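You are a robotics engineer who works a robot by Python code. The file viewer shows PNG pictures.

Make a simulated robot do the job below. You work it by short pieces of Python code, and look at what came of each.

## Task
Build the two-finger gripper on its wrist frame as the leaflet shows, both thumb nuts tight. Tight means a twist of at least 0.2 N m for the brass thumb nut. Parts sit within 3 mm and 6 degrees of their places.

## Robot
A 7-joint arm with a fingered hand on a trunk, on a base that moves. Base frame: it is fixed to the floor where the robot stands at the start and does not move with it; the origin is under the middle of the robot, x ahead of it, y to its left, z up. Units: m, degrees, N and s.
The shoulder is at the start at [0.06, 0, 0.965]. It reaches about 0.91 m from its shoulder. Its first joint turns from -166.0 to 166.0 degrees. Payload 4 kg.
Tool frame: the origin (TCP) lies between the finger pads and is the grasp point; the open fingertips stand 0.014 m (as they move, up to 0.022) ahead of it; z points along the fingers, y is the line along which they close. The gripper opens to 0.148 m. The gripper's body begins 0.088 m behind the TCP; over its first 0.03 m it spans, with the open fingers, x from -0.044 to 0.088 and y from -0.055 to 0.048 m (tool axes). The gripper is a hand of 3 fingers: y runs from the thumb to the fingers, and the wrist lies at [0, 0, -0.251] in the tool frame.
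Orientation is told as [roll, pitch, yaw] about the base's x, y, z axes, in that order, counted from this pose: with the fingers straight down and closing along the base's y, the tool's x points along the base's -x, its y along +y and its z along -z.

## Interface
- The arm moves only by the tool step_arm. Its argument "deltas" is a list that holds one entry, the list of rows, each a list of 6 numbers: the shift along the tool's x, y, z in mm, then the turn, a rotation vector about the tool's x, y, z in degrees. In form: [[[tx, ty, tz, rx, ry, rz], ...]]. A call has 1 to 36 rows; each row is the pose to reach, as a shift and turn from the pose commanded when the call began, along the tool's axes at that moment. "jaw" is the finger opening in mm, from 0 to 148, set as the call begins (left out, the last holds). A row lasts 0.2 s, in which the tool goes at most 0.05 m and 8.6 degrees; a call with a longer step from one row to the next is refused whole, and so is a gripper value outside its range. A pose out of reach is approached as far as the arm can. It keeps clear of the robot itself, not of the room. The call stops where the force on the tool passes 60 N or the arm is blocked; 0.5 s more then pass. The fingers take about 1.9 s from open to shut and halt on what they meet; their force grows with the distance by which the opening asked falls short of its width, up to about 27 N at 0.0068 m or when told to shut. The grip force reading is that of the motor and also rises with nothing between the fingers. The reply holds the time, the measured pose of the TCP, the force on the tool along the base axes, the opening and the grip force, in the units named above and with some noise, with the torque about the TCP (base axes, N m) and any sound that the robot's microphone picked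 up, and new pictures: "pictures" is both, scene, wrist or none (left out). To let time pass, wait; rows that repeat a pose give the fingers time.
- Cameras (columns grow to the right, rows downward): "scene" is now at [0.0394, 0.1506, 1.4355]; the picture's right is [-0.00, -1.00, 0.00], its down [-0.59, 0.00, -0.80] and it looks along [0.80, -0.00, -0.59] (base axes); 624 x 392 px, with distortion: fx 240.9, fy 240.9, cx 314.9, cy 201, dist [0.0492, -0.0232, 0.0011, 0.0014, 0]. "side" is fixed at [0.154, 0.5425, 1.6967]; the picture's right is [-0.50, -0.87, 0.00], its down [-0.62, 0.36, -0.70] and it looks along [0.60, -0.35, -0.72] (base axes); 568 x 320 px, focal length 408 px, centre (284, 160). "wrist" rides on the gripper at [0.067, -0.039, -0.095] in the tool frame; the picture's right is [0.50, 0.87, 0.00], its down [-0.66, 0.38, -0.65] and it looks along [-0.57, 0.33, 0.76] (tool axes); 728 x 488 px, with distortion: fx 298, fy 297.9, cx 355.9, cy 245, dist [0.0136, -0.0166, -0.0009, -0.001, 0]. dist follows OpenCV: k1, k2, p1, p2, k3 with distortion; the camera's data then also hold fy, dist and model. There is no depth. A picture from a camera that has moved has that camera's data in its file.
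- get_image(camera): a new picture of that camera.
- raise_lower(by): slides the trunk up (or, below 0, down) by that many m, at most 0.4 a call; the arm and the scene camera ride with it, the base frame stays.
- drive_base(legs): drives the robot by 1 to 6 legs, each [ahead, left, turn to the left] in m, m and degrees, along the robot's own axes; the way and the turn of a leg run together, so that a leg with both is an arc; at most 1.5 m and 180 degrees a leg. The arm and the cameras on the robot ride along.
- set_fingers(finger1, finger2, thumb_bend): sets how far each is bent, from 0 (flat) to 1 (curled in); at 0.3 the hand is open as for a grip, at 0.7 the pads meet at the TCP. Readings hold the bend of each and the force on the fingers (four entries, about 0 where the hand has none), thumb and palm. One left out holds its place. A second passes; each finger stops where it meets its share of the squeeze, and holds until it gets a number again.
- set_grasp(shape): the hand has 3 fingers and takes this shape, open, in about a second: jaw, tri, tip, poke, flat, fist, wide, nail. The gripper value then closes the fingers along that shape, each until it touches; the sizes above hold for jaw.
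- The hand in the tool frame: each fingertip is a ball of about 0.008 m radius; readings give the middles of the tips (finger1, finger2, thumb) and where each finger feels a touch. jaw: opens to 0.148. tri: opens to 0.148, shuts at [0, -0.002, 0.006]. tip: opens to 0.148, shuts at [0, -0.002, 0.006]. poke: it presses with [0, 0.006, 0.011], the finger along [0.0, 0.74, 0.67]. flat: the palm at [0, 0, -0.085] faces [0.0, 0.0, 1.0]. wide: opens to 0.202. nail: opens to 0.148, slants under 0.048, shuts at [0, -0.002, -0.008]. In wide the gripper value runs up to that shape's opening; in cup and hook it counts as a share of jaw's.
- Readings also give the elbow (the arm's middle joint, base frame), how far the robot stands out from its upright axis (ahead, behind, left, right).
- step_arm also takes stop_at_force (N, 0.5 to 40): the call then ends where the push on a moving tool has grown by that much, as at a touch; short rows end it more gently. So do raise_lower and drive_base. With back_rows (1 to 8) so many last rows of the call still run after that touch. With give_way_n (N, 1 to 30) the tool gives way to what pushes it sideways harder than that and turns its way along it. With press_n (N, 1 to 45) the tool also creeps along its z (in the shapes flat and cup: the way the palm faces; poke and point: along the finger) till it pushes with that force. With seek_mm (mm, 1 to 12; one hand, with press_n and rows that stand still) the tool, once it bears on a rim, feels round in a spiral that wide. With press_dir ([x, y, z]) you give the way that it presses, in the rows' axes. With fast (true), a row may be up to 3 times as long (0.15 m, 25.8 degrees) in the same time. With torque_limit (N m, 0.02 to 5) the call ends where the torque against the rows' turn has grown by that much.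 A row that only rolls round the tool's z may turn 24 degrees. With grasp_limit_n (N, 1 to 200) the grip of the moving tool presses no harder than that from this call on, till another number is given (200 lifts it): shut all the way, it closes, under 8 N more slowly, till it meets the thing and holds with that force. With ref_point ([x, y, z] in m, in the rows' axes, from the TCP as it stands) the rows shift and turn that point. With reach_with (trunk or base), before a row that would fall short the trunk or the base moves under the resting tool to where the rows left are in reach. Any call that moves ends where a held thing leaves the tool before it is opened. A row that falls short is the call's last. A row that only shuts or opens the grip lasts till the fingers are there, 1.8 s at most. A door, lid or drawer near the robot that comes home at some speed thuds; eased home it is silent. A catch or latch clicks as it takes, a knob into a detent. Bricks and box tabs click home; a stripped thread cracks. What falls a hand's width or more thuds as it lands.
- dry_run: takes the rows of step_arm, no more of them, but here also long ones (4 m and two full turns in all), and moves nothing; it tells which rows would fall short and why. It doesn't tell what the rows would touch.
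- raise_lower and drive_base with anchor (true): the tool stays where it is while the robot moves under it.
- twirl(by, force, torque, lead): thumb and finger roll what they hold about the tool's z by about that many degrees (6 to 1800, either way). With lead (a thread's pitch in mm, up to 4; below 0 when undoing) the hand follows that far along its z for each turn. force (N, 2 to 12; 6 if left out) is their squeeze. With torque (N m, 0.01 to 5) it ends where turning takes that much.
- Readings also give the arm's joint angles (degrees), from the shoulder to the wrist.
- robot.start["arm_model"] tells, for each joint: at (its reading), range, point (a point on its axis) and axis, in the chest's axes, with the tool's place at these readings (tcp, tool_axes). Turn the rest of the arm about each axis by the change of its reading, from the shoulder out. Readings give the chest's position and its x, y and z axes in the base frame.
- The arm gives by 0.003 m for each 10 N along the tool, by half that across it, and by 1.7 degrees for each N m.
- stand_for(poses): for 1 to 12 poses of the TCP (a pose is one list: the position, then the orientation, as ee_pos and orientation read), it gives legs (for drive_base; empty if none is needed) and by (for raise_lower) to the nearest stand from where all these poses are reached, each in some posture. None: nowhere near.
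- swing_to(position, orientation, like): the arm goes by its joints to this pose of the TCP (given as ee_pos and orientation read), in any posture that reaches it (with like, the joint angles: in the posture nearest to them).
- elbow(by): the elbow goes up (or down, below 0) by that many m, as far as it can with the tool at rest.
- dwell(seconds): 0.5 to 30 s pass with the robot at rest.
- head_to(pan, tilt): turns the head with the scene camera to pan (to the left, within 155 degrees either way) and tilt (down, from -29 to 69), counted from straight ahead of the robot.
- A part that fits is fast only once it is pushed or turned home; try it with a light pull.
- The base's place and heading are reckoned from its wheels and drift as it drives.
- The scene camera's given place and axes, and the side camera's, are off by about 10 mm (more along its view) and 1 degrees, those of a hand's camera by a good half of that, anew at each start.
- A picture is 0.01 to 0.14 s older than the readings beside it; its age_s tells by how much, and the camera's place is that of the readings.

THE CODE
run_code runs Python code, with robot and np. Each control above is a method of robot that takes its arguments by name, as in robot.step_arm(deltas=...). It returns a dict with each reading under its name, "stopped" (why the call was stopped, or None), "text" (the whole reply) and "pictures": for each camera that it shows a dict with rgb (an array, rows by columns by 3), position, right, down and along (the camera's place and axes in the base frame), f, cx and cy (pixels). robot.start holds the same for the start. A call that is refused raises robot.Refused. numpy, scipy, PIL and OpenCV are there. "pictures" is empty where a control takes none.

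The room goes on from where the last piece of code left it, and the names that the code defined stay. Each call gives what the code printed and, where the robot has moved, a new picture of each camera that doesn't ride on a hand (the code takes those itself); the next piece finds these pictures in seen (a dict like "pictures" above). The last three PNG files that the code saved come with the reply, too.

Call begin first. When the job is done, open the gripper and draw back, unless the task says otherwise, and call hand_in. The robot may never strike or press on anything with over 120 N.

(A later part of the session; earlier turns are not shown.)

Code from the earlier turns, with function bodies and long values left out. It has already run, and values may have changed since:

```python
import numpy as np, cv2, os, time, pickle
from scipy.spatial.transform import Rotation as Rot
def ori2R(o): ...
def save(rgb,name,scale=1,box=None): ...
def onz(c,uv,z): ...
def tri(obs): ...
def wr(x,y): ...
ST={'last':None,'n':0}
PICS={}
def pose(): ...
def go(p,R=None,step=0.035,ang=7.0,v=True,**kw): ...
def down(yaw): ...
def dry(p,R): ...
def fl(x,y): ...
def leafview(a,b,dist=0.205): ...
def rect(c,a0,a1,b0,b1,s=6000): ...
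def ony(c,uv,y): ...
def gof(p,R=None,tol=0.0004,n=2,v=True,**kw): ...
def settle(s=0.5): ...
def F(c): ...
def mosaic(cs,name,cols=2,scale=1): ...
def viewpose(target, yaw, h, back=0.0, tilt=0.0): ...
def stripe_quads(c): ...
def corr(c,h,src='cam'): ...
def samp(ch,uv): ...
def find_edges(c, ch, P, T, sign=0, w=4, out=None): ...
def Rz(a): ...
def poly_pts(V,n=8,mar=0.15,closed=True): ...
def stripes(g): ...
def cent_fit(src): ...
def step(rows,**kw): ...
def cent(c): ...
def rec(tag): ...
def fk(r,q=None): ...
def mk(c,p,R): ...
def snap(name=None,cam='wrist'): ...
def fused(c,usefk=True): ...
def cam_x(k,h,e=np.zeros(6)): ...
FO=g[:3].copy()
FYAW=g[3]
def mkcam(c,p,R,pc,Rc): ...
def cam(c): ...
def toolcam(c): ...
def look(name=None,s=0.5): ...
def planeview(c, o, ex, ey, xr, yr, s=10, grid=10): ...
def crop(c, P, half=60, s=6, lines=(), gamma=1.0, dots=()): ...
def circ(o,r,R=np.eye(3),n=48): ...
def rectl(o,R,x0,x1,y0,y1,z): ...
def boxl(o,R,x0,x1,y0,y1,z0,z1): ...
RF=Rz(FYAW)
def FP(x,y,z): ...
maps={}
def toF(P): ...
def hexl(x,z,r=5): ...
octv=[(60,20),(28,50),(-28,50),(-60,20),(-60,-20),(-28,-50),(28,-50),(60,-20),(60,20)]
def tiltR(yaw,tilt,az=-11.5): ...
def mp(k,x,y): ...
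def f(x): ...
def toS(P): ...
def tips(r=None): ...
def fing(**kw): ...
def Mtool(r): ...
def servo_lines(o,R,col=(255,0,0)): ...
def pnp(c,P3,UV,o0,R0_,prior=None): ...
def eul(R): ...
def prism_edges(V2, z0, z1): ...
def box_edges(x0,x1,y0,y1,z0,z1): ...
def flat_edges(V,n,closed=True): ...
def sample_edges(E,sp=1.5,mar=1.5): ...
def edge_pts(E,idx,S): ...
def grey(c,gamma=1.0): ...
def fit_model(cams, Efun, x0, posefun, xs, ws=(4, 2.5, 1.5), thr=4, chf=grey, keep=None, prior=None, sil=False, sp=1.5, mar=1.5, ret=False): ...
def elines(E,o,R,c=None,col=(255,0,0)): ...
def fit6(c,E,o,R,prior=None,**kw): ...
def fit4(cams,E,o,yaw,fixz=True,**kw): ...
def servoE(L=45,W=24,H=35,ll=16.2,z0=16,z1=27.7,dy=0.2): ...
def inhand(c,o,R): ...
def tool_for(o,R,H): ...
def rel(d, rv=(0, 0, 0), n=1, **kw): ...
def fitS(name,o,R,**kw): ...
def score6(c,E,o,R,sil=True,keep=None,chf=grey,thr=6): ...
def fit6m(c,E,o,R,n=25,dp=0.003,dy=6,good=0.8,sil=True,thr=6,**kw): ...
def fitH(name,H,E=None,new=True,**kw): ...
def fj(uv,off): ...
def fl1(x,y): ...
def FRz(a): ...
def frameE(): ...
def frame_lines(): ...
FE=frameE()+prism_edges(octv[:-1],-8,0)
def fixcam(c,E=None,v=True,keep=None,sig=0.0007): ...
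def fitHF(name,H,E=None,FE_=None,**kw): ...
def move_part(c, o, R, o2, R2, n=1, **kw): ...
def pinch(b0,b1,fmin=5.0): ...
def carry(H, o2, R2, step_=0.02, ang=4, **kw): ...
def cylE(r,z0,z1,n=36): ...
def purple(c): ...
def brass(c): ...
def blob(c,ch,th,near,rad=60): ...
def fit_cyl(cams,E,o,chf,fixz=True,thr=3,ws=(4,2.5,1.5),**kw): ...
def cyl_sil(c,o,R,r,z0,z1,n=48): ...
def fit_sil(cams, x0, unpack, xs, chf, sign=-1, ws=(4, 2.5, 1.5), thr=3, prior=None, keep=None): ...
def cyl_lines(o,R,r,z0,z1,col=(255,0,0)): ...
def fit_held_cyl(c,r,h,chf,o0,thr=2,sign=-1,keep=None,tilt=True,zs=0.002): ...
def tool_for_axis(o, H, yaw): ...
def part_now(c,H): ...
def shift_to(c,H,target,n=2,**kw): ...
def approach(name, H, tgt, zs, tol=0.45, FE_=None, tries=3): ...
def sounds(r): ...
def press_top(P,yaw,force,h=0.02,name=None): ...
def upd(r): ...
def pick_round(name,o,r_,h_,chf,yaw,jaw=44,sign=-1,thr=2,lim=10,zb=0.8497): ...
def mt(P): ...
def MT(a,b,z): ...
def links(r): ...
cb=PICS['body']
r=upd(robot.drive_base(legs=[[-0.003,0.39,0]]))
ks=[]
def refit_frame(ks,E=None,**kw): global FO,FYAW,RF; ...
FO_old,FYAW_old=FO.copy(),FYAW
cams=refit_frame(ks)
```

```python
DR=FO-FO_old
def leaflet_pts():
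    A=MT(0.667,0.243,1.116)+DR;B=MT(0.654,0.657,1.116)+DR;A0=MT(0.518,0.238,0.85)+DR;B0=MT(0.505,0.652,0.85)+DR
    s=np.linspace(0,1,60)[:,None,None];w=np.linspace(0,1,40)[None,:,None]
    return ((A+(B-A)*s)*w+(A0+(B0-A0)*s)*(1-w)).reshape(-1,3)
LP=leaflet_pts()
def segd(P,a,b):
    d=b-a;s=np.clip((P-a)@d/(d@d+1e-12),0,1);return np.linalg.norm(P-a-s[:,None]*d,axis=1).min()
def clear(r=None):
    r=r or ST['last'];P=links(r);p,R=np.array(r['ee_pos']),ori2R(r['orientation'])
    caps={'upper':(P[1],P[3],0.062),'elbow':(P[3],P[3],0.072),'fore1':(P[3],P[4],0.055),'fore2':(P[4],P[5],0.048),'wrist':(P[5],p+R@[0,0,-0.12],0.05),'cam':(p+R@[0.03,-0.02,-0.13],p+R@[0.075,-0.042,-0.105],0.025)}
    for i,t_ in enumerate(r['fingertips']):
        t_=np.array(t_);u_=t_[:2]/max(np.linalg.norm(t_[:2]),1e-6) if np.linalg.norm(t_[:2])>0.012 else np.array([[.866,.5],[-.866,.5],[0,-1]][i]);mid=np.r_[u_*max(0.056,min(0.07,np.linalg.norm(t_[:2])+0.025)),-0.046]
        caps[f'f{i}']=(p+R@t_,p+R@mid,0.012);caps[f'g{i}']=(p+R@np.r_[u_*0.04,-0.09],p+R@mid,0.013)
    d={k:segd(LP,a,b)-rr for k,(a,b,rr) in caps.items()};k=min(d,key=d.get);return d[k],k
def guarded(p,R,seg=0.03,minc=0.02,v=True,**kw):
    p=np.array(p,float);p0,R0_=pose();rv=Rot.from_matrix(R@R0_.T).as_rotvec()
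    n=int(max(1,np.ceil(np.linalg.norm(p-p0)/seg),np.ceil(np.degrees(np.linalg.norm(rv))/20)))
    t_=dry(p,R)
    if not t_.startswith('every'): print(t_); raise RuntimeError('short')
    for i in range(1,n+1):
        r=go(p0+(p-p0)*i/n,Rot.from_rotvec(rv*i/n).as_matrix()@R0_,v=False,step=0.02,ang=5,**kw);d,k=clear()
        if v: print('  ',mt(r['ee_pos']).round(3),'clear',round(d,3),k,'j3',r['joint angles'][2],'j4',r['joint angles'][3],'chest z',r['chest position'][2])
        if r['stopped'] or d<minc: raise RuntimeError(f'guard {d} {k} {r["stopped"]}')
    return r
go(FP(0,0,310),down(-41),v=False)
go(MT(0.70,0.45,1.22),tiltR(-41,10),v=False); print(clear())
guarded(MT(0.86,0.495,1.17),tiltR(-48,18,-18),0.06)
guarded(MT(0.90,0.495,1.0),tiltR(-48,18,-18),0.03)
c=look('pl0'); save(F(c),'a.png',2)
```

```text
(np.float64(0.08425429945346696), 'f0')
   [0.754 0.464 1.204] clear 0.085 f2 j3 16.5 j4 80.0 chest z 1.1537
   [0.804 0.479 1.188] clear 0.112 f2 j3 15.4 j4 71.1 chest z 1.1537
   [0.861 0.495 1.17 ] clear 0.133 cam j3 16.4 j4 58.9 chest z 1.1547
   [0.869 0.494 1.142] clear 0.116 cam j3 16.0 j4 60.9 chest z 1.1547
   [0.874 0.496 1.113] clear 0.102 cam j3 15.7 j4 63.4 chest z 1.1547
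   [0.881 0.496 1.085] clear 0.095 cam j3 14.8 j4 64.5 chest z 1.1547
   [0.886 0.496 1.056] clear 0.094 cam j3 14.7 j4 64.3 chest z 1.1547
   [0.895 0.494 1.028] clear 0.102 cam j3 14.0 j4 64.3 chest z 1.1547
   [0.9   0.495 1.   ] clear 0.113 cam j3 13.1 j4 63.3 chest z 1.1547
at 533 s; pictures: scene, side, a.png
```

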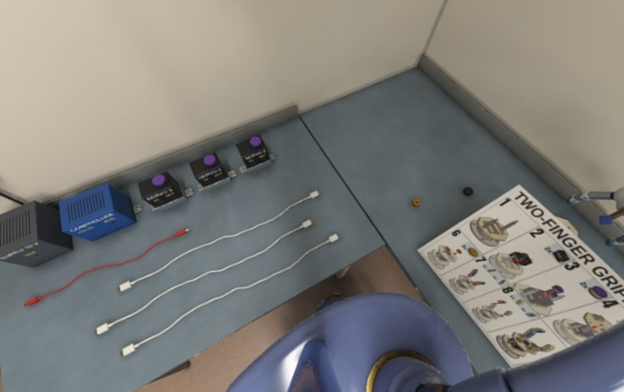

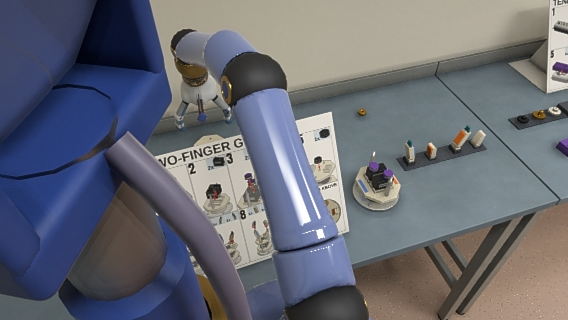

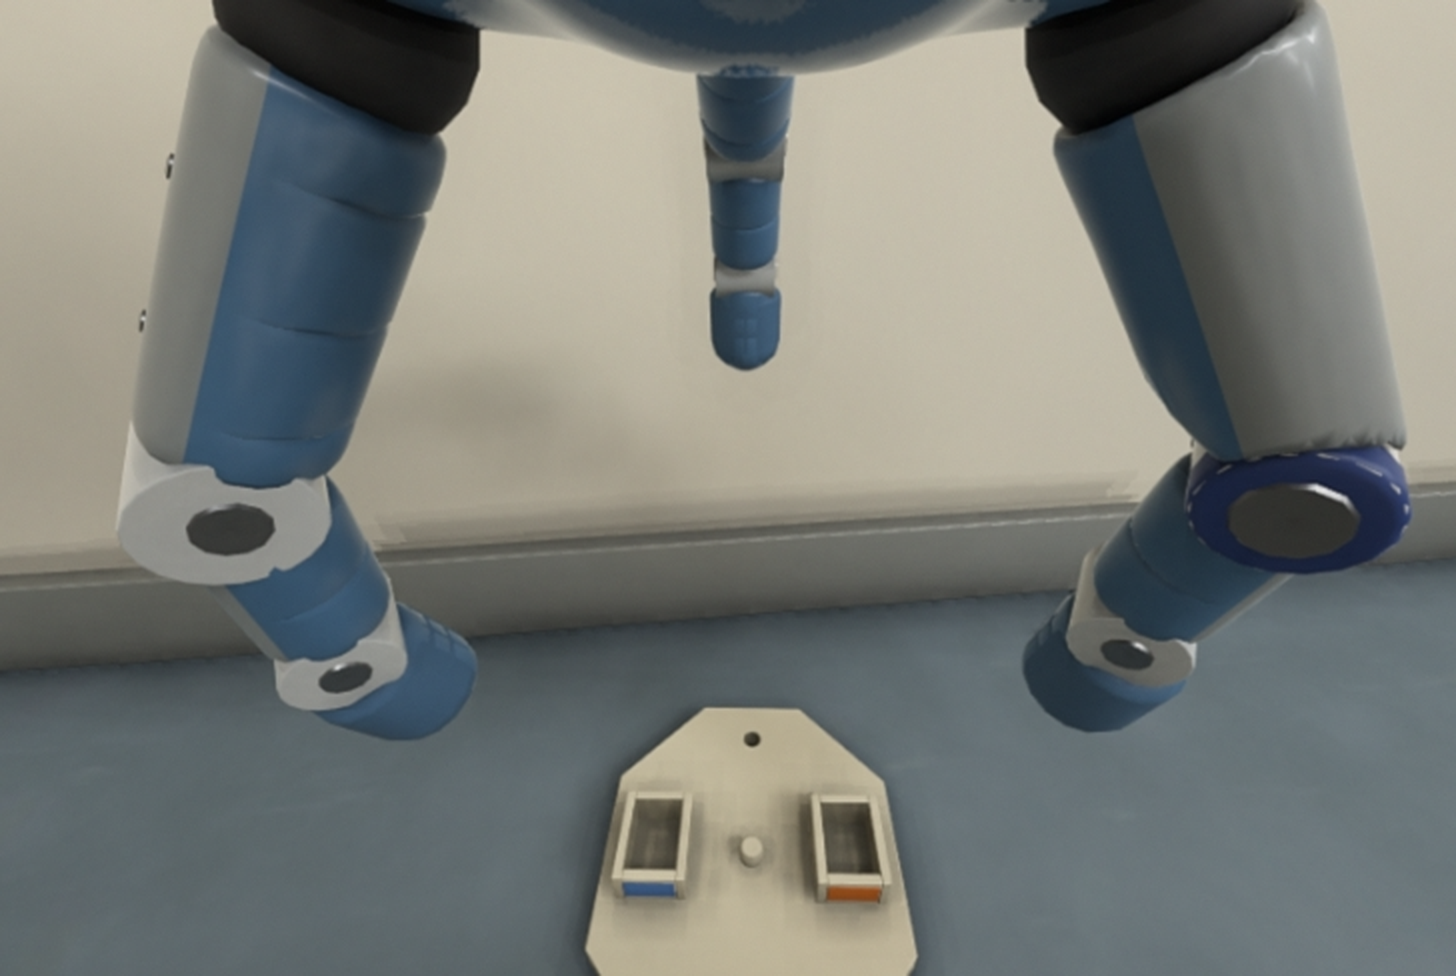

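```python
PLc=MT(0.903,0.495,0.858)
for nm,p,R in [('pl1',MT(0.875,0.495,0.935),tiltR(-48,18,-18)),('pl2',MT(0.885,0.46,0.93),tiltR(5,22,20)),('pl3',MT(0.885,0.53,0.93),tiltR(-100,22,-55))]:
    guarded(p,R,0.035,v=False); look(nm); print(clear(),ST['last']['joint angles'])
ims=[]
for k in ['pl1','pl2','pl3','pl0']:
    im,maps[k]=crop(cam(k),PLc,120,3); ims.append(im)
mosaic(ims,'a.png')
```

```text
(np.float64(0.08589000745291779), 'fore2') [0.4, 51.3, 11.2, 75.4, -20.7, 37.7, -32.9]
(np.float64(0.07159542567917582), 'fore2') [23.5, 58.6, 36.1, 73.4, -27.8, 38.1, -93.8]
(np.float64(0.0757678799211626), 'fore2') [-21.7, 59.7, -13.8, 61.8, -9.7, 48.1, 21.0]
at 547 s; pictures: scene, side, a.png
```

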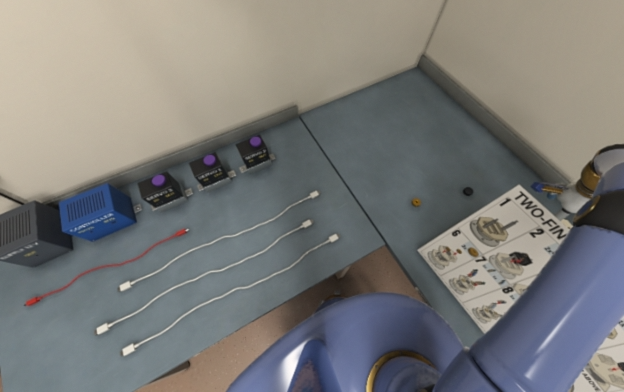

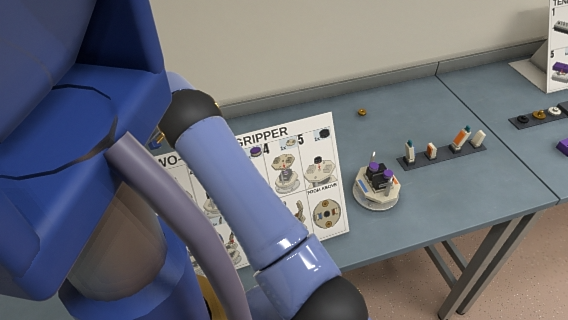

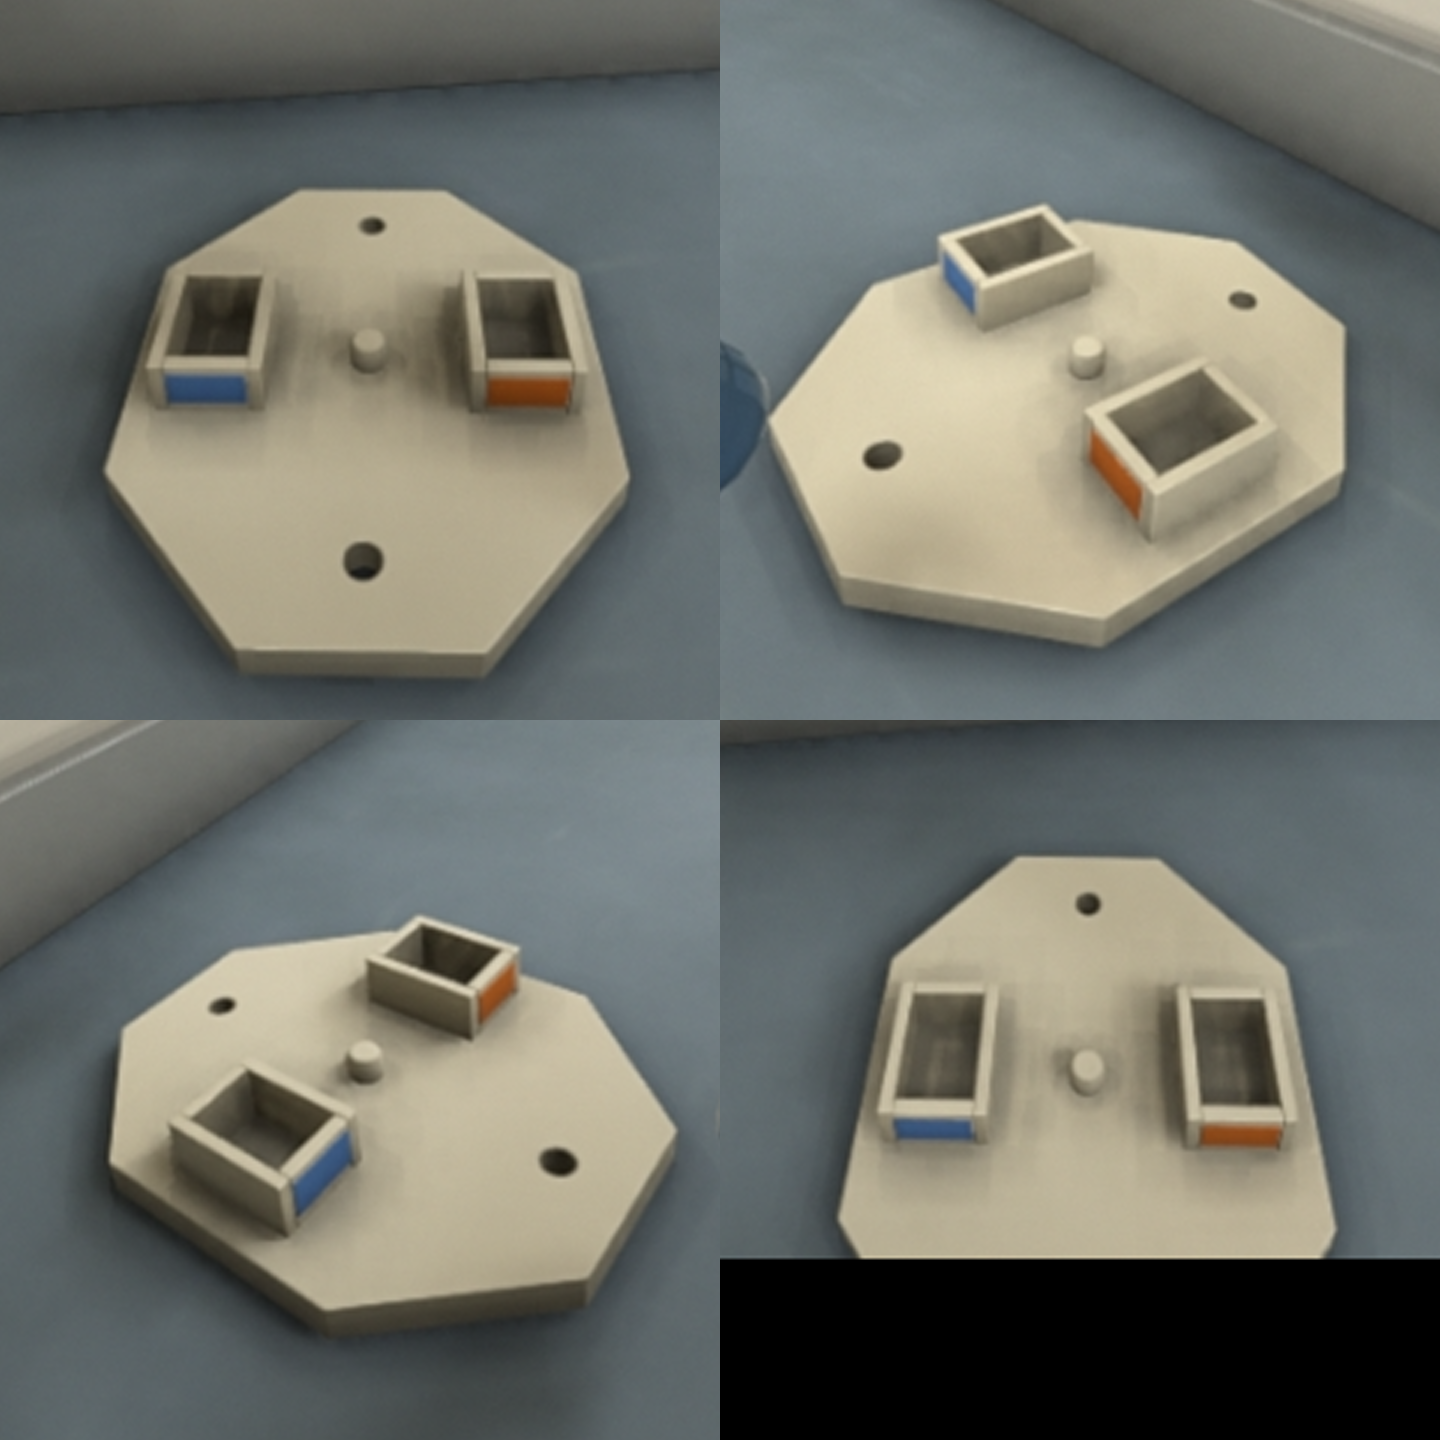

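```python
def ring(x,y,z,r,n=10): 
    a=np.arange(n)*2*np.pi/n; rr=r/np.cos(np.pi/n); return flat_edges(np.c_[x+rr*np.cos(a),y+rr*np.sin(a),0*a+z],(0,0,1))
def plateE(T=7,hs=12,ix=11.5,iy0=23.5,iy1=40.5,hr=3.3,sc=1.0,hx=45):
    E=prism_edges(np.array(octv[:-1])*sc,0,T)
    for s in (1,-1):
        E+=flat_edges([(-ix,s*iy0,T+hs),(ix,s*iy0,T+hs),(ix,s*iy1,T+hs),(-ix,s*iy1,T+hs)],(0,0,1))
        E+=ring(s*hx,0,T,hr)
    return E
ks=['pl1','pl2','pl3','pl0']; cams=[cam(k) for k in ks]
hn,_=tri([(cams[0],mp('pl1',363,561)),(cams[1],mp('pl2',883,455)),(cams[2],mp('pl3',558,1161))]); hf,_=tri([(cams[0],mp('pl1',372,226)),(cams[1],mp('pl2',1242,300)),(cams[2],mp('pl3',222,1005))])
print(hn,hf,np.linalg.norm(hf-hn))
po=(hn+hf)/2-[0,0,0.007]; pyaw=np.degrees(np.arctan2(*(hf-hn)[[1,0]]))
Pw=lambda P: Rz(pyaw).T@(P-po)*1000
print('pin top',Pw(tri([(cams[0],mp('pl1',368,340)),(cams[1],mp('pl2',1087,348)),(cams[2],mp('pl3',365,1051))])[0]))
print('sock inner',Pw(tri([(cams[0],mp('pl1',485,359)),(cams[1],mp('pl2',1106,418))])[0]),Pw(tri([(cams[0],mp('pl1',568,359)),(cams[1],mp('pl2',1159,477))])[0]))
print('sock outer',Pw(tri([(cams[0],mp('pl1',587,373)),(cams[1],mp('pl2',1152,494))])[0]),Pw(tri([(cams[0],mp('pl1',146,369)),(cams[2],mp('pl3',284,1189))])[0]))
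x0=np.r_[po,pyaw,7,11,11.5,23.5,40.5,3.3,1.0,45,np.zeros(12)]
x,info=fit_model(cams,lambda x:plateE(*x[4:12]),x0,lambda x,j:(x[:3]+x[12+3*j:15+3*j],Rz(x[3])),np.r_[[.001]*3,[1]*7,.01,1,[.001]*12],prior=lambda x:x[12:]/0.0007,thr=10,sil=True,ws=(3,2,1.5))
print(x[:12],x[12:].reshape(-1,3)*1000,info['n'],info['med'])
PLD=x[4:12]; PE=plateE(*PLD); po,pyaw=x[:3],x[3]
mosaic([crop(c,PLc,120,3,elines(PE,po+x[12+3*j:15+3*j],Rz(pyaw),c))[0] for j,c in enumerate(cams)],'a.png')
```

```text
[0.938  0.3263 0.858 ] [1.0225 0.2963 0.8582] 0.0896829125562516
pin top [-0.0497 -0.0842 12.7877]
sock inner [-10.5867 -23.4091  18.6693] [-10.4607 -39.8079  18.9611]
sock outer [-14.2536 -42.6665  19.6918] [-15.5446  43.0974  20.8179]
[  0.9803   0.3115   0.8511 -19.4462   7.3136  12.9379  11.3839  23.5276
  40.2772   3.3226   0.9957  44.8975] [[ 0.0187  0.0861  0.0305]
 [-0.3431 -0.503   0.0686]
 [-0.0267 -0.1684 -0.2547]
 [ 0.2755  0.1771  0.0112]] 1181 0.07386757677240503
at 547 s; pictures: a.png
```

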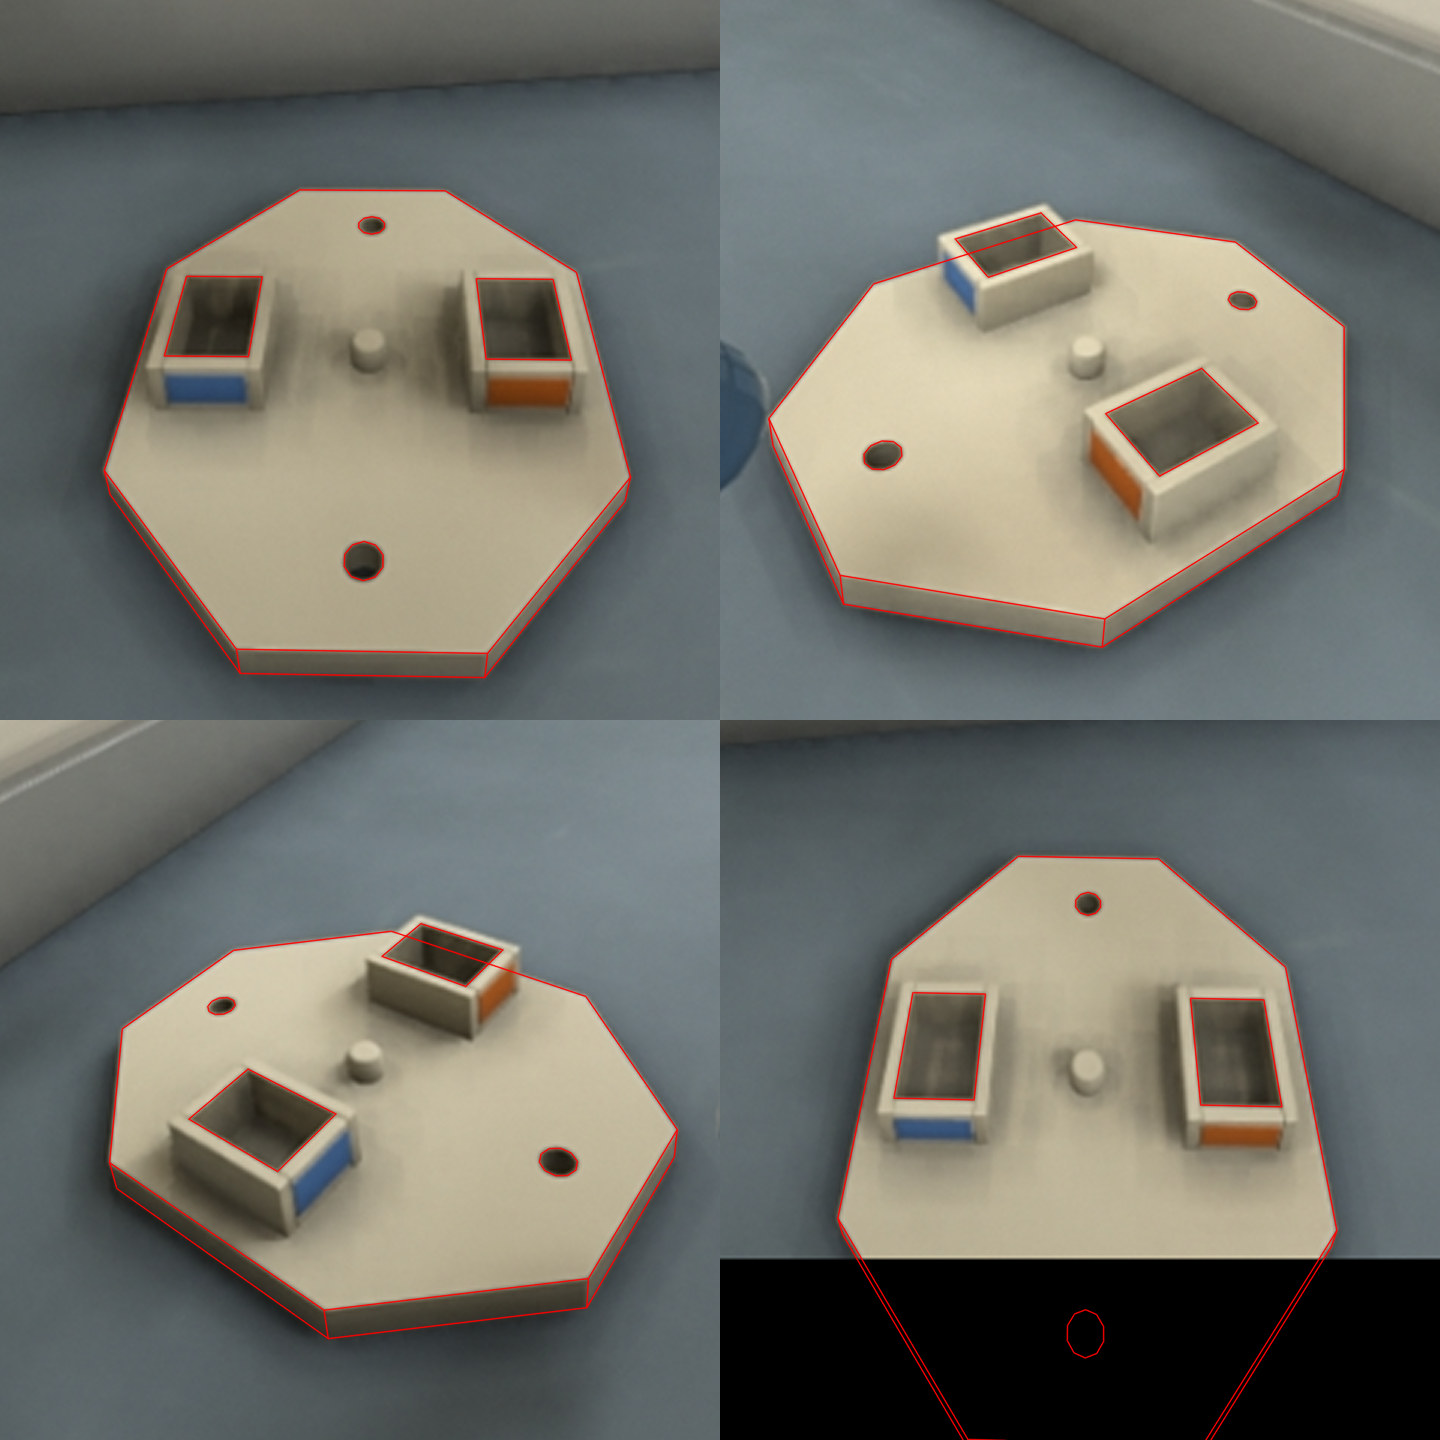

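```python
k_=1/0.9957; PE=plateE(PLD[0]*k_,PLD[1]*k_,PLD[2]*k_,PLD[3]*k_,PLD[4]*k_,PLD[5],1.0,45.0)
def Mt(r): return np.array([r/2*0.866,-r/2*0.5,6.0])/1000
az=pyaw; R=tiltR(az-30,18,az); pg=po+[0,0,0.0172]-R@Mt(58.5)
guarded(pg+[-0.02,0,0.05],R,0.03,v=False); print(clear())
fing(finger1=0.36,thumb_bend=0.36,finger2=0.56); settle(0.7); print(tips())
guarded(pg+[0,0,0.015],R,0.02,v=False); print(clear())
c=look('pl4'); o,R_,info=fit6m(c,PE,po,Rz(pyaw),thr=10,good=0.65); print(o,eul(R_),info['score'])
pg=o+[0,0,0.0178]-R@Mt(58.5)
r=gof(pg,R,stop_at_force=3); print(clear(),ST['last']['joint angles'])
c=look('pl5'); o,R_,info=fit6m(c,PE,o,R_,thr=10,good=0.65); print(o,eul(R_),info['score'],(R_.T@(c['tool'][0]+c['tool'][1]@Mt(58.5)-o))*1000)
save(crop(c,o+[0,0,0.01],(220,150),3,elines(PE,o,R_,c))[0],'a.png')
```

```text
(np.float64(0.091119040381496), 'fore2')
{'finger1': 0.36, 'thumb_bend': 0.36, 'finger2': 0.56} [0.36, 0.56, 0.39] (r71.1 a30 z6.0) (r33.3 a151 z5.4) (r71.0 a-90 z6.5) [0.1, 0.0, 0.1, 0.0, 0.0, 0.1] 0.1075 0.0 None
(r71.1 a30 z6.0) (r33.3 a151 z5.4) (r72.3 a-90 z5.6)
(np.float64(0.06715419370563183), 'fore2')
[0.981  0.312  0.8498] [ -0.0739  -0.0834 -19.4812] 0.8092307692307692
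gof time_s=557.3 ee_pos=[1.0036, 0.3047, 0.8827] orientation=[9.3, -15.4, -50.6] ft_force=[-0.5, 0.1, -0.4] moment=[-0.01, 0.05, -0.01] grip_width=0.1082 grip_force=0.1 stopped=None
(np.float64(0.057646373404208806), 'fore2') [-2.3, 66.9, 7.2, 53.5, -15.3, 43.1, -37.7]
[0.9801 0.3118 0.85  ] [ -0.0765  -0.1199 -19.4712] 0.7938461538461539 [-0.375   1.5429 18.3363]
at 558 s; pictures: scene, side, a.png
```

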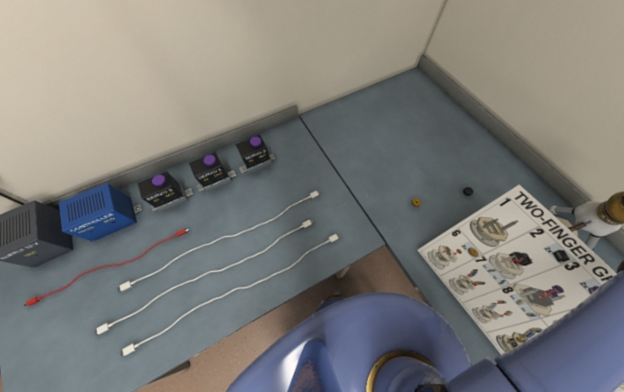

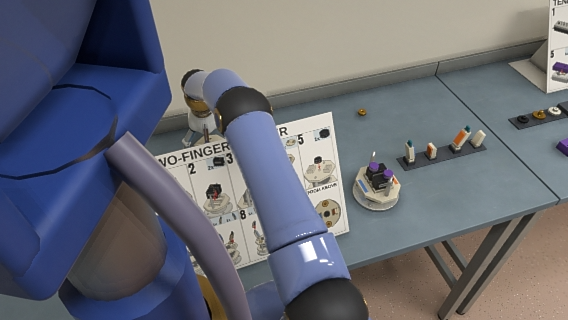

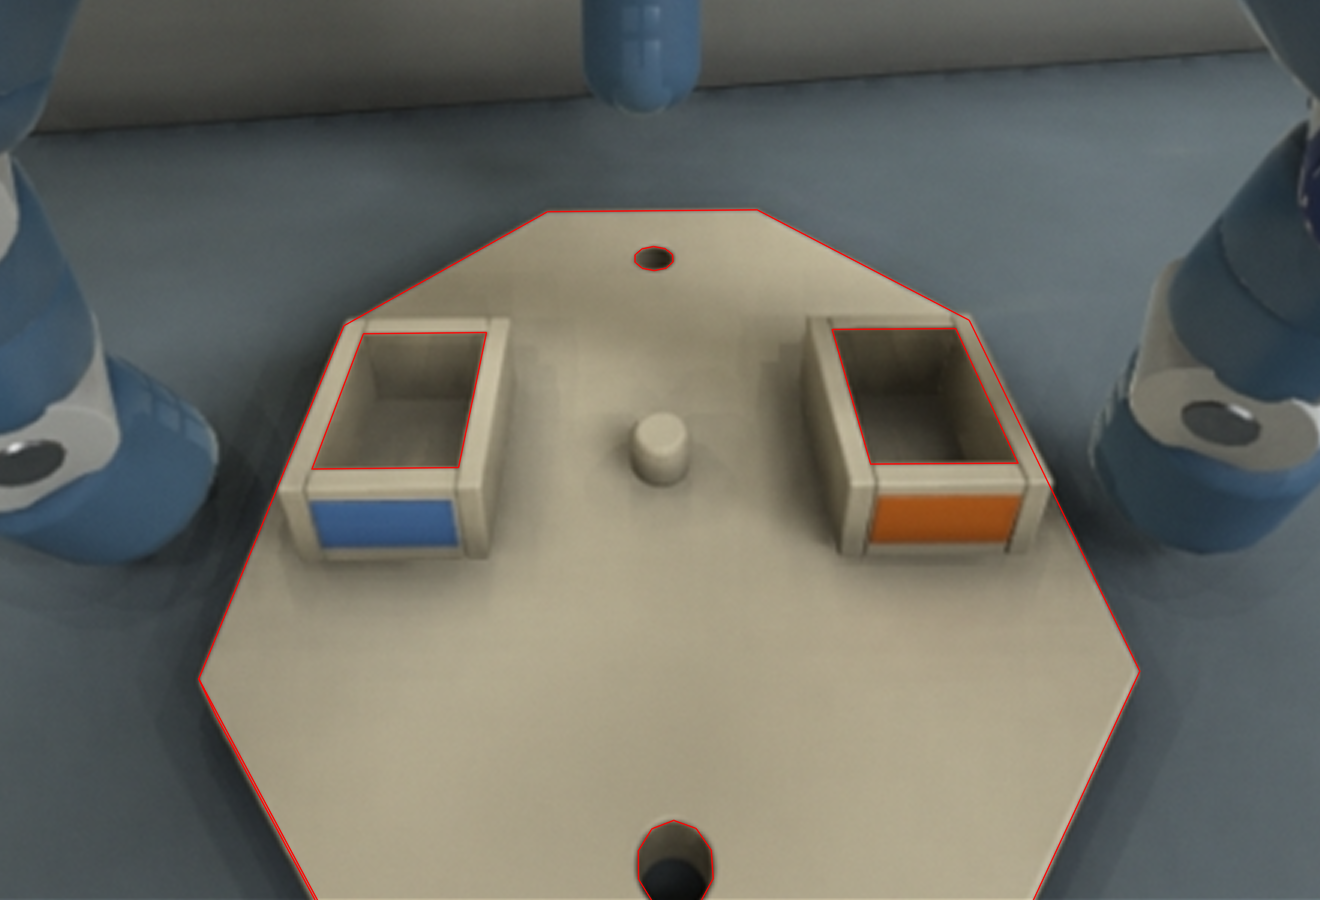

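```python
rel(R_@[0.4,-1.5,0])
fing(finger1=0.415,thumb_bend=0.415)
r=rel([0,0,-3],n=3,stop_at_force=1.5)
c=look('pl6'); o,R_,info=fit6m(c,PE,o,R_,thr=10,good=0.65); print(o,eul(R_),info['score'],(R_.T@(c['tool'][0]+c['tool'][1]@Mt(58.5)-o))*1000,ST['last']['mean force'],ST['last']['finger forces'],ST['last'].get('touch'))
H=inhand(c,o,R_)
r=fing(finger1=0.447,thumb_bend=0.447); r=settle(0.7)
c,o,R_,H=fitH('pl7',H,PE,thr=10,good=0.65); print(o,eul(R_),ST['last'].get('touch'))
pt,Rt=c['tool']; print([(R_.T@(pt+Rt@np.array(t_)-o)*1000).round(1) for t_ in ST['last']['touch'] if t_ is not None and not isinstance(t_,str)])
save(crop(c,o+[0,0,0.01],(220,150),3,elines(PE,o,R_,c))[0],'a.png')
```

```text
{'finger1': 0.415, 'thumb_bend': 0.415} [0.41, 0.56, 0.43] (r62.3 a30 z5.6) (r33.3 a151 z5.4) (r62.2 a-90 z6.7) [0.0, 0.0, 0.0, 0.0, 0.0, 0.1] 0.0924 0.1 None
[0.9805 0.3117 0.8497] [  0.0172  -0.1292 -19.4329] 0.7753846153846153 [ 0.6939  0.6488 16.0957] [-0.07, 0.43, 0.11] [0.0, 0.0, 0.0, 0.1, 0.0, 0.1] None
{'finger1': 0.447, 'thumb_bend': 0.447} [0.43, 0.56, 0.45] (r57.3 a31 z5.6) (r33.3 a151 z5.4) (r56.1 a-91 z6.8) [6.8, 0.0, 0.0, 0.0, 6.5, 0.0] 0.0843 7.3 None
pl7 F [298.2 379.9 -47.8] [-0.  -0.1 -7.8] H [ 28.6 -16.6  21.7] sc 0.77 0.084 (r57.3 a31 z5.6) (r33.3 a151 z5.4) (r56.1 a-91 z6.8) [0.43, 0.19, 1.13] [7.3, 0.1, 0.1, 0.1, 7.1, 0.1]
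[0.9825 0.3121 0.8498] [ -0.0082  -0.1189 -19.6706] [[0.0518, 0.0263, 0.0142], None, [0.0031, -0.0521, 0.0076]]
[array([-1.2, 48.7,  7.7]), array([  0. , -43.5,  14.8])]
at 563 s; pictures: scene, side, a.png
```

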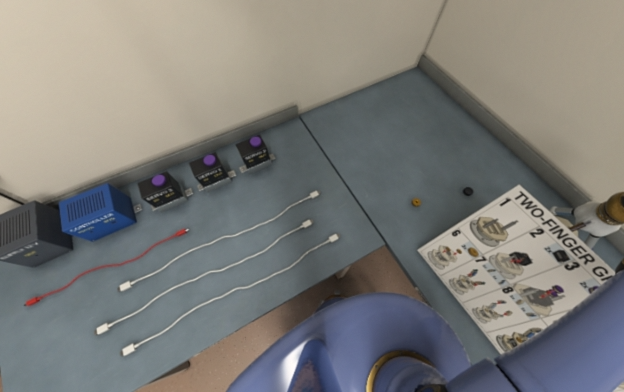

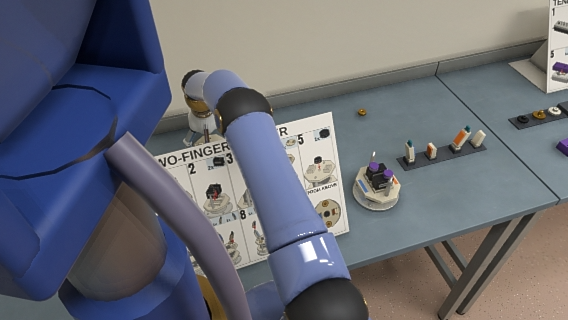

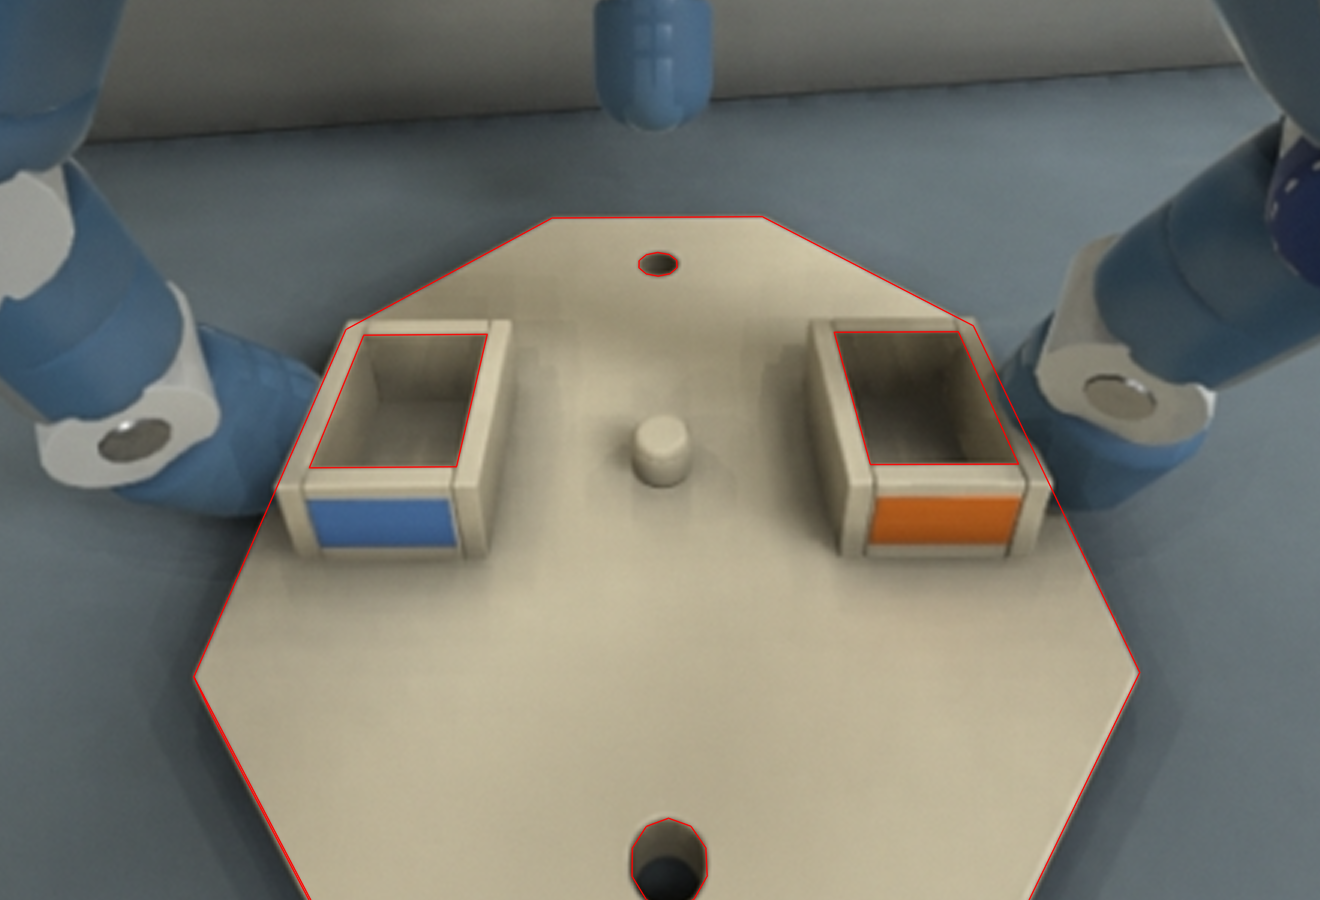

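```python
def touches(c,o,R): 
    pt,Rt=c['tool']; return [(R.T@(pt+Rt@np.array(t_)-o)*1000).round(1) for t_ in (ST['last'].get('touch') or []) if t_ is not None]
rel([-2,0,9],n=3)
c,o,R_,H=fitH('pl8',H,PE,thr=10,good=0.65); print(o,eul(R_),touches(c,o,R_))
settle(4)
c,o,R_,H=fitH('pl8',H,PE,thr=10,good=0.65); print(o,eul(R_),touches(c,o,R_))
rel([-6,0,6],n=1); rel([6,0,-6],n=1)
c,o,R_,H=fitH('pl8',H,PE,thr=10,good=0.65); print(o,eul(R_),touches(c,o,R_))
```

```text
pl8 F [295.2 379.4 -38.9] [ 0.1  0.3 -7.7] H [ 28.8 -17.   21.9] sc 0.75 0.07 (r57.3 a30 z6.1) (r33.3 a151 z5.4) (r57.3 a-90 z7.4) [0.12, 0.05, -0.57] [7.2, 0.1, 0.1, 0.0, 7.1, 0.0]
[0.9794 0.3122 0.8587] [  0.1088   0.2656 -19.5871] [array([-0.5, 48.4,  7.9]), array([  0.4, -43.2,  15.3])]
pl8 F [295.1 379.4 -38.8] [ 0.1  0.3 -7.7] H [ 28.8 -17.   21.9] sc 0.75 0.07 (r57.3 a30 z6.1) (r33.3 a151 z5.4) (r57.3 a-90 z7.4) [0.06, -0.11, -0.58] [7.2, 0.0, 0.0, 0.1, 7.2, 0.0]
[0.9794 0.3122 0.8587] [  0.1023   0.3111 -19.5579] [array([-0.3, 48.7,  8.1]), array([ -0.2, -42.8,  15.8])]
pl8 F [295.4 378.7 -38.3] [ 0.1  0.3 -7.7] H [ 28.8 -17.1  21.9] sc 0.76 0.076 (r57.3 a30 z6.1) (r33.3 a151 z5.4) (r57.3 a-90 z7.4) [0.02, 0.06, -0.64] [7.2, 0.0, 0.0, 0.0, 7.2, 0.0]
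[0.9796 0.3115 0.8593] [  0.1171   0.2722 -19.5212] [array([-0.5, 48.4,  8.1]), array([ -0.2, -43.8,  16.2])]
at 571 s; pictures: scene, side
```

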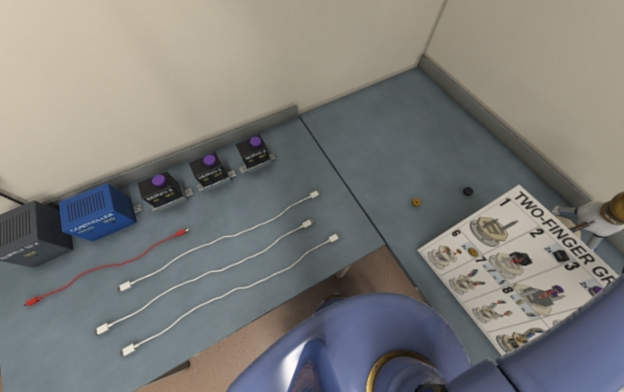

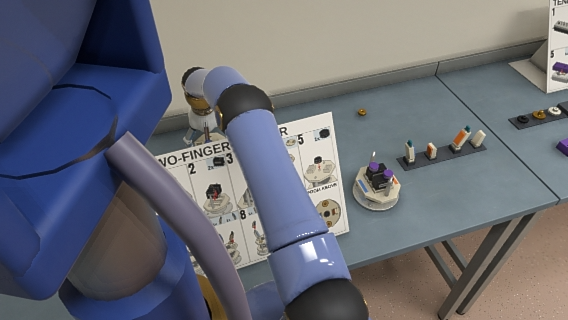

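```python
def gcarry(H,o2,R2,seg=0.05,minc=0.02,step_=0.015):
    p,R=pose(); o1=p+R@H[0]; R1=R@H[1]; rv=Rot.from_matrix(R2@R1.T).as_rotvec(); n=int(max(1,np.ceil(np.linalg.norm(o2-o1)/seg)))
    for i in range(1,n+1):
        r=carry(H,o1+(o2-o1)*i/n,Rot.from_rotvec(rv*i/n).as_matrix()@R1,step_,3); d,k=clear()
        if d<minc: raise RuntimeError(f'guard {d} {k}')
    print('  ',mt(r['ee_pos']).round(3),'clear',round(d,3),k,r['joint angles'],r['finger forces'])
gcarry(H,MT(0.86,0.485,0.93),Rz(-19.5))
gcarry(H,MT(0.84,0.36,0.97),Rz(-17))
gcarry(H,MT(0.80,0.11,1.0),FRz(0))
c,o,R_,H=fitH('pl9',H,PE,thr=10,good=0.65)
gcarry(H,FP(0,-5,103),FRz(0))
c=look('pl10'); pt,Rt=c['tool']; o,R_,info=fit6m(c,PE,pt+Rt@H[0],Rt@H[1],thr=10,good=0.6); H=inhand(c,o,R_); print(toF(o),eul(RF.T@R_),info['score'])
save(F(c),'a.png',2)
```

```text
[0.884 0.479 0.96 ] clear 0.104 fore2 [-0.5, 50.6, 7.6, 71.8, -14.9, 41.1, -37.3] [7.3, 0.1, 0.0, 0.0, 7.2, 0.1]
   [0.865 0.356 1.002] clear 0.075 cam [16.0, 44.6, 12.9, 76.0, -12.1, 42.1, -54.7] [7.1, 0.0, 0.0, 0.1, 7.2, 0.0]
   [0.825 0.109 1.03 ] clear 0.112 cam [41.6, 54.4, 19.6, 53.3, -7.8, 58.4, -87.5] [7.1, 0.0, 0.0, 0.0, 7.1, 0.1]
pl9 F [199.9  -7.2 103. ] [-0.1  0.2  0. ] H [ 28.9 -17.1  22.1] sc 0.7 0.138 (r57.3 a30 z6.1) (r33.3 a151 z5.4) (r57.3 a-90 z7.4) [0.05, -0.18, -0.71] [7.2, 0.0, 0.1, 0.1, 7.2, 0.1]
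   [0.628 0.113 1.032] clear 0.062 f0 [67.4, 27.7, 26.8, 102.7, 1.4, 39.0, -104.7] [7.0, 0.1, 0.0, 0.0, 7.1, 0.1]
[  1.7785  -4.764  103.5139] [0.2473 0.157  0.0783] 0.7551020408163265
at 588 s; pictures: scene, side, a.png
```

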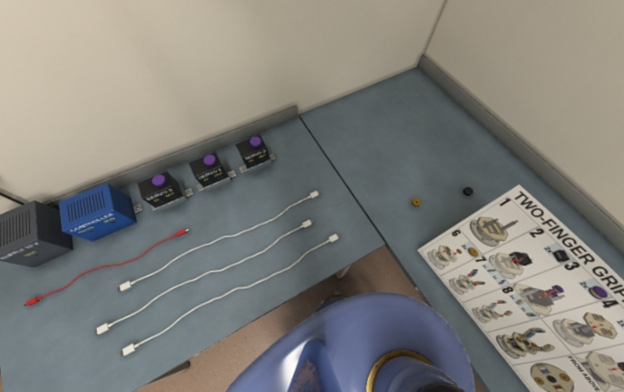

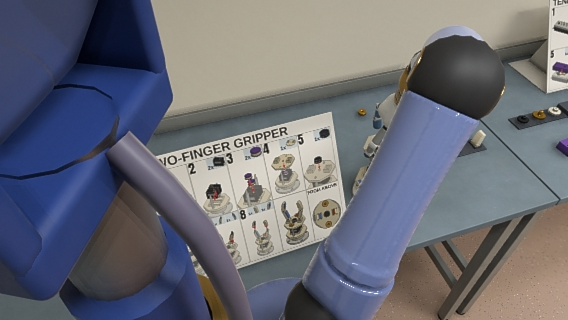

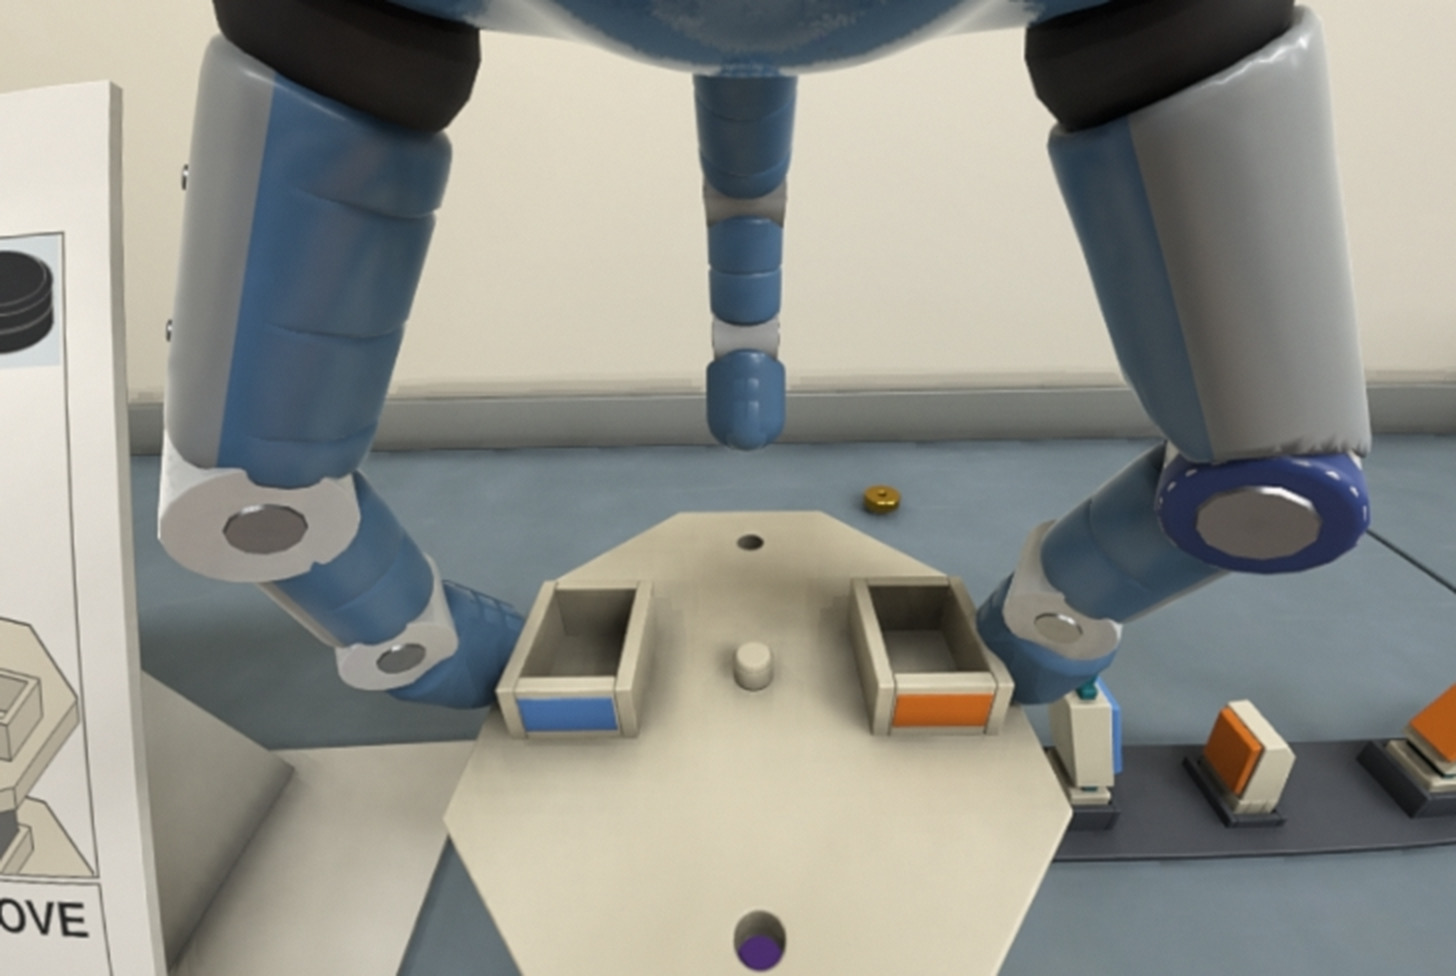

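```python
def fitP(name):
    global H
    c=look(name); pt,Rt=c['tool']; o,R,info=fit6m(c,PE,pt+Rt@H[0],Rt@H[1],thr=10,good=0.6); H=inhand(c,o,R)
    print(name,toF(o).round(2),eul(RF.T@R).round(2),'H',(H[0]*1000).round(1),round(info['score'],2),ST['last']['mean force'],ST['last']['moment'],ST['last']['finger forces']); return c,o,R
move_part(c,o,R_,FP(0,0,80),FRz(0),n=4)
c,o,R_=fitP('pl11')
move_part(c,o,R_,FP(0,0,72),FRz(0),n=4,stop_at_force=2)
c,o,R_=fitP('pl12')
def holeview(c,o,R):
    L=[]
    for x in(-45,45): L+=[(circ(o+R@[x/1000,0,z/1000],0.0034,R),(255,0,0)) for z in (0,7.35)]+[(circ(FP(x,0,68.5),0.0023),(0,255,0)),(circ(FP(x,0,67.8),0.003),(0,255,0))]
    return np.hstack([crop(c,o+R@[x/1000,0,0.005],24,15,LL,0.7)[0] for x,LL in((-45,L),(-45,[]))])
save(holeview(c,o,R_),'a.png')
```

```text
pl11 [-0.88  0.93 78.91] [ 0.08 -0.35 -0.55] H [ 28.9 -17.2  22.1] 0.79 [0.08, 0.04, -0.81] [-0.02, -0.04, 0.0] [7.0, 0.0, 0.0, 0.0, 7.0, 0.0]
pl12 [ 0.12 -0.13 72.49] [-0.09  0.38  0.04] H [ 28.9 -17.2  22.1] 0.78 [0.02, -0.7, -0.97] [0.02, -0.02, 0.0] [7.0, 0.0, 0.0, 0.1, 7.1, 0.0]
at 592 s; pictures: scene, side, a.png
```

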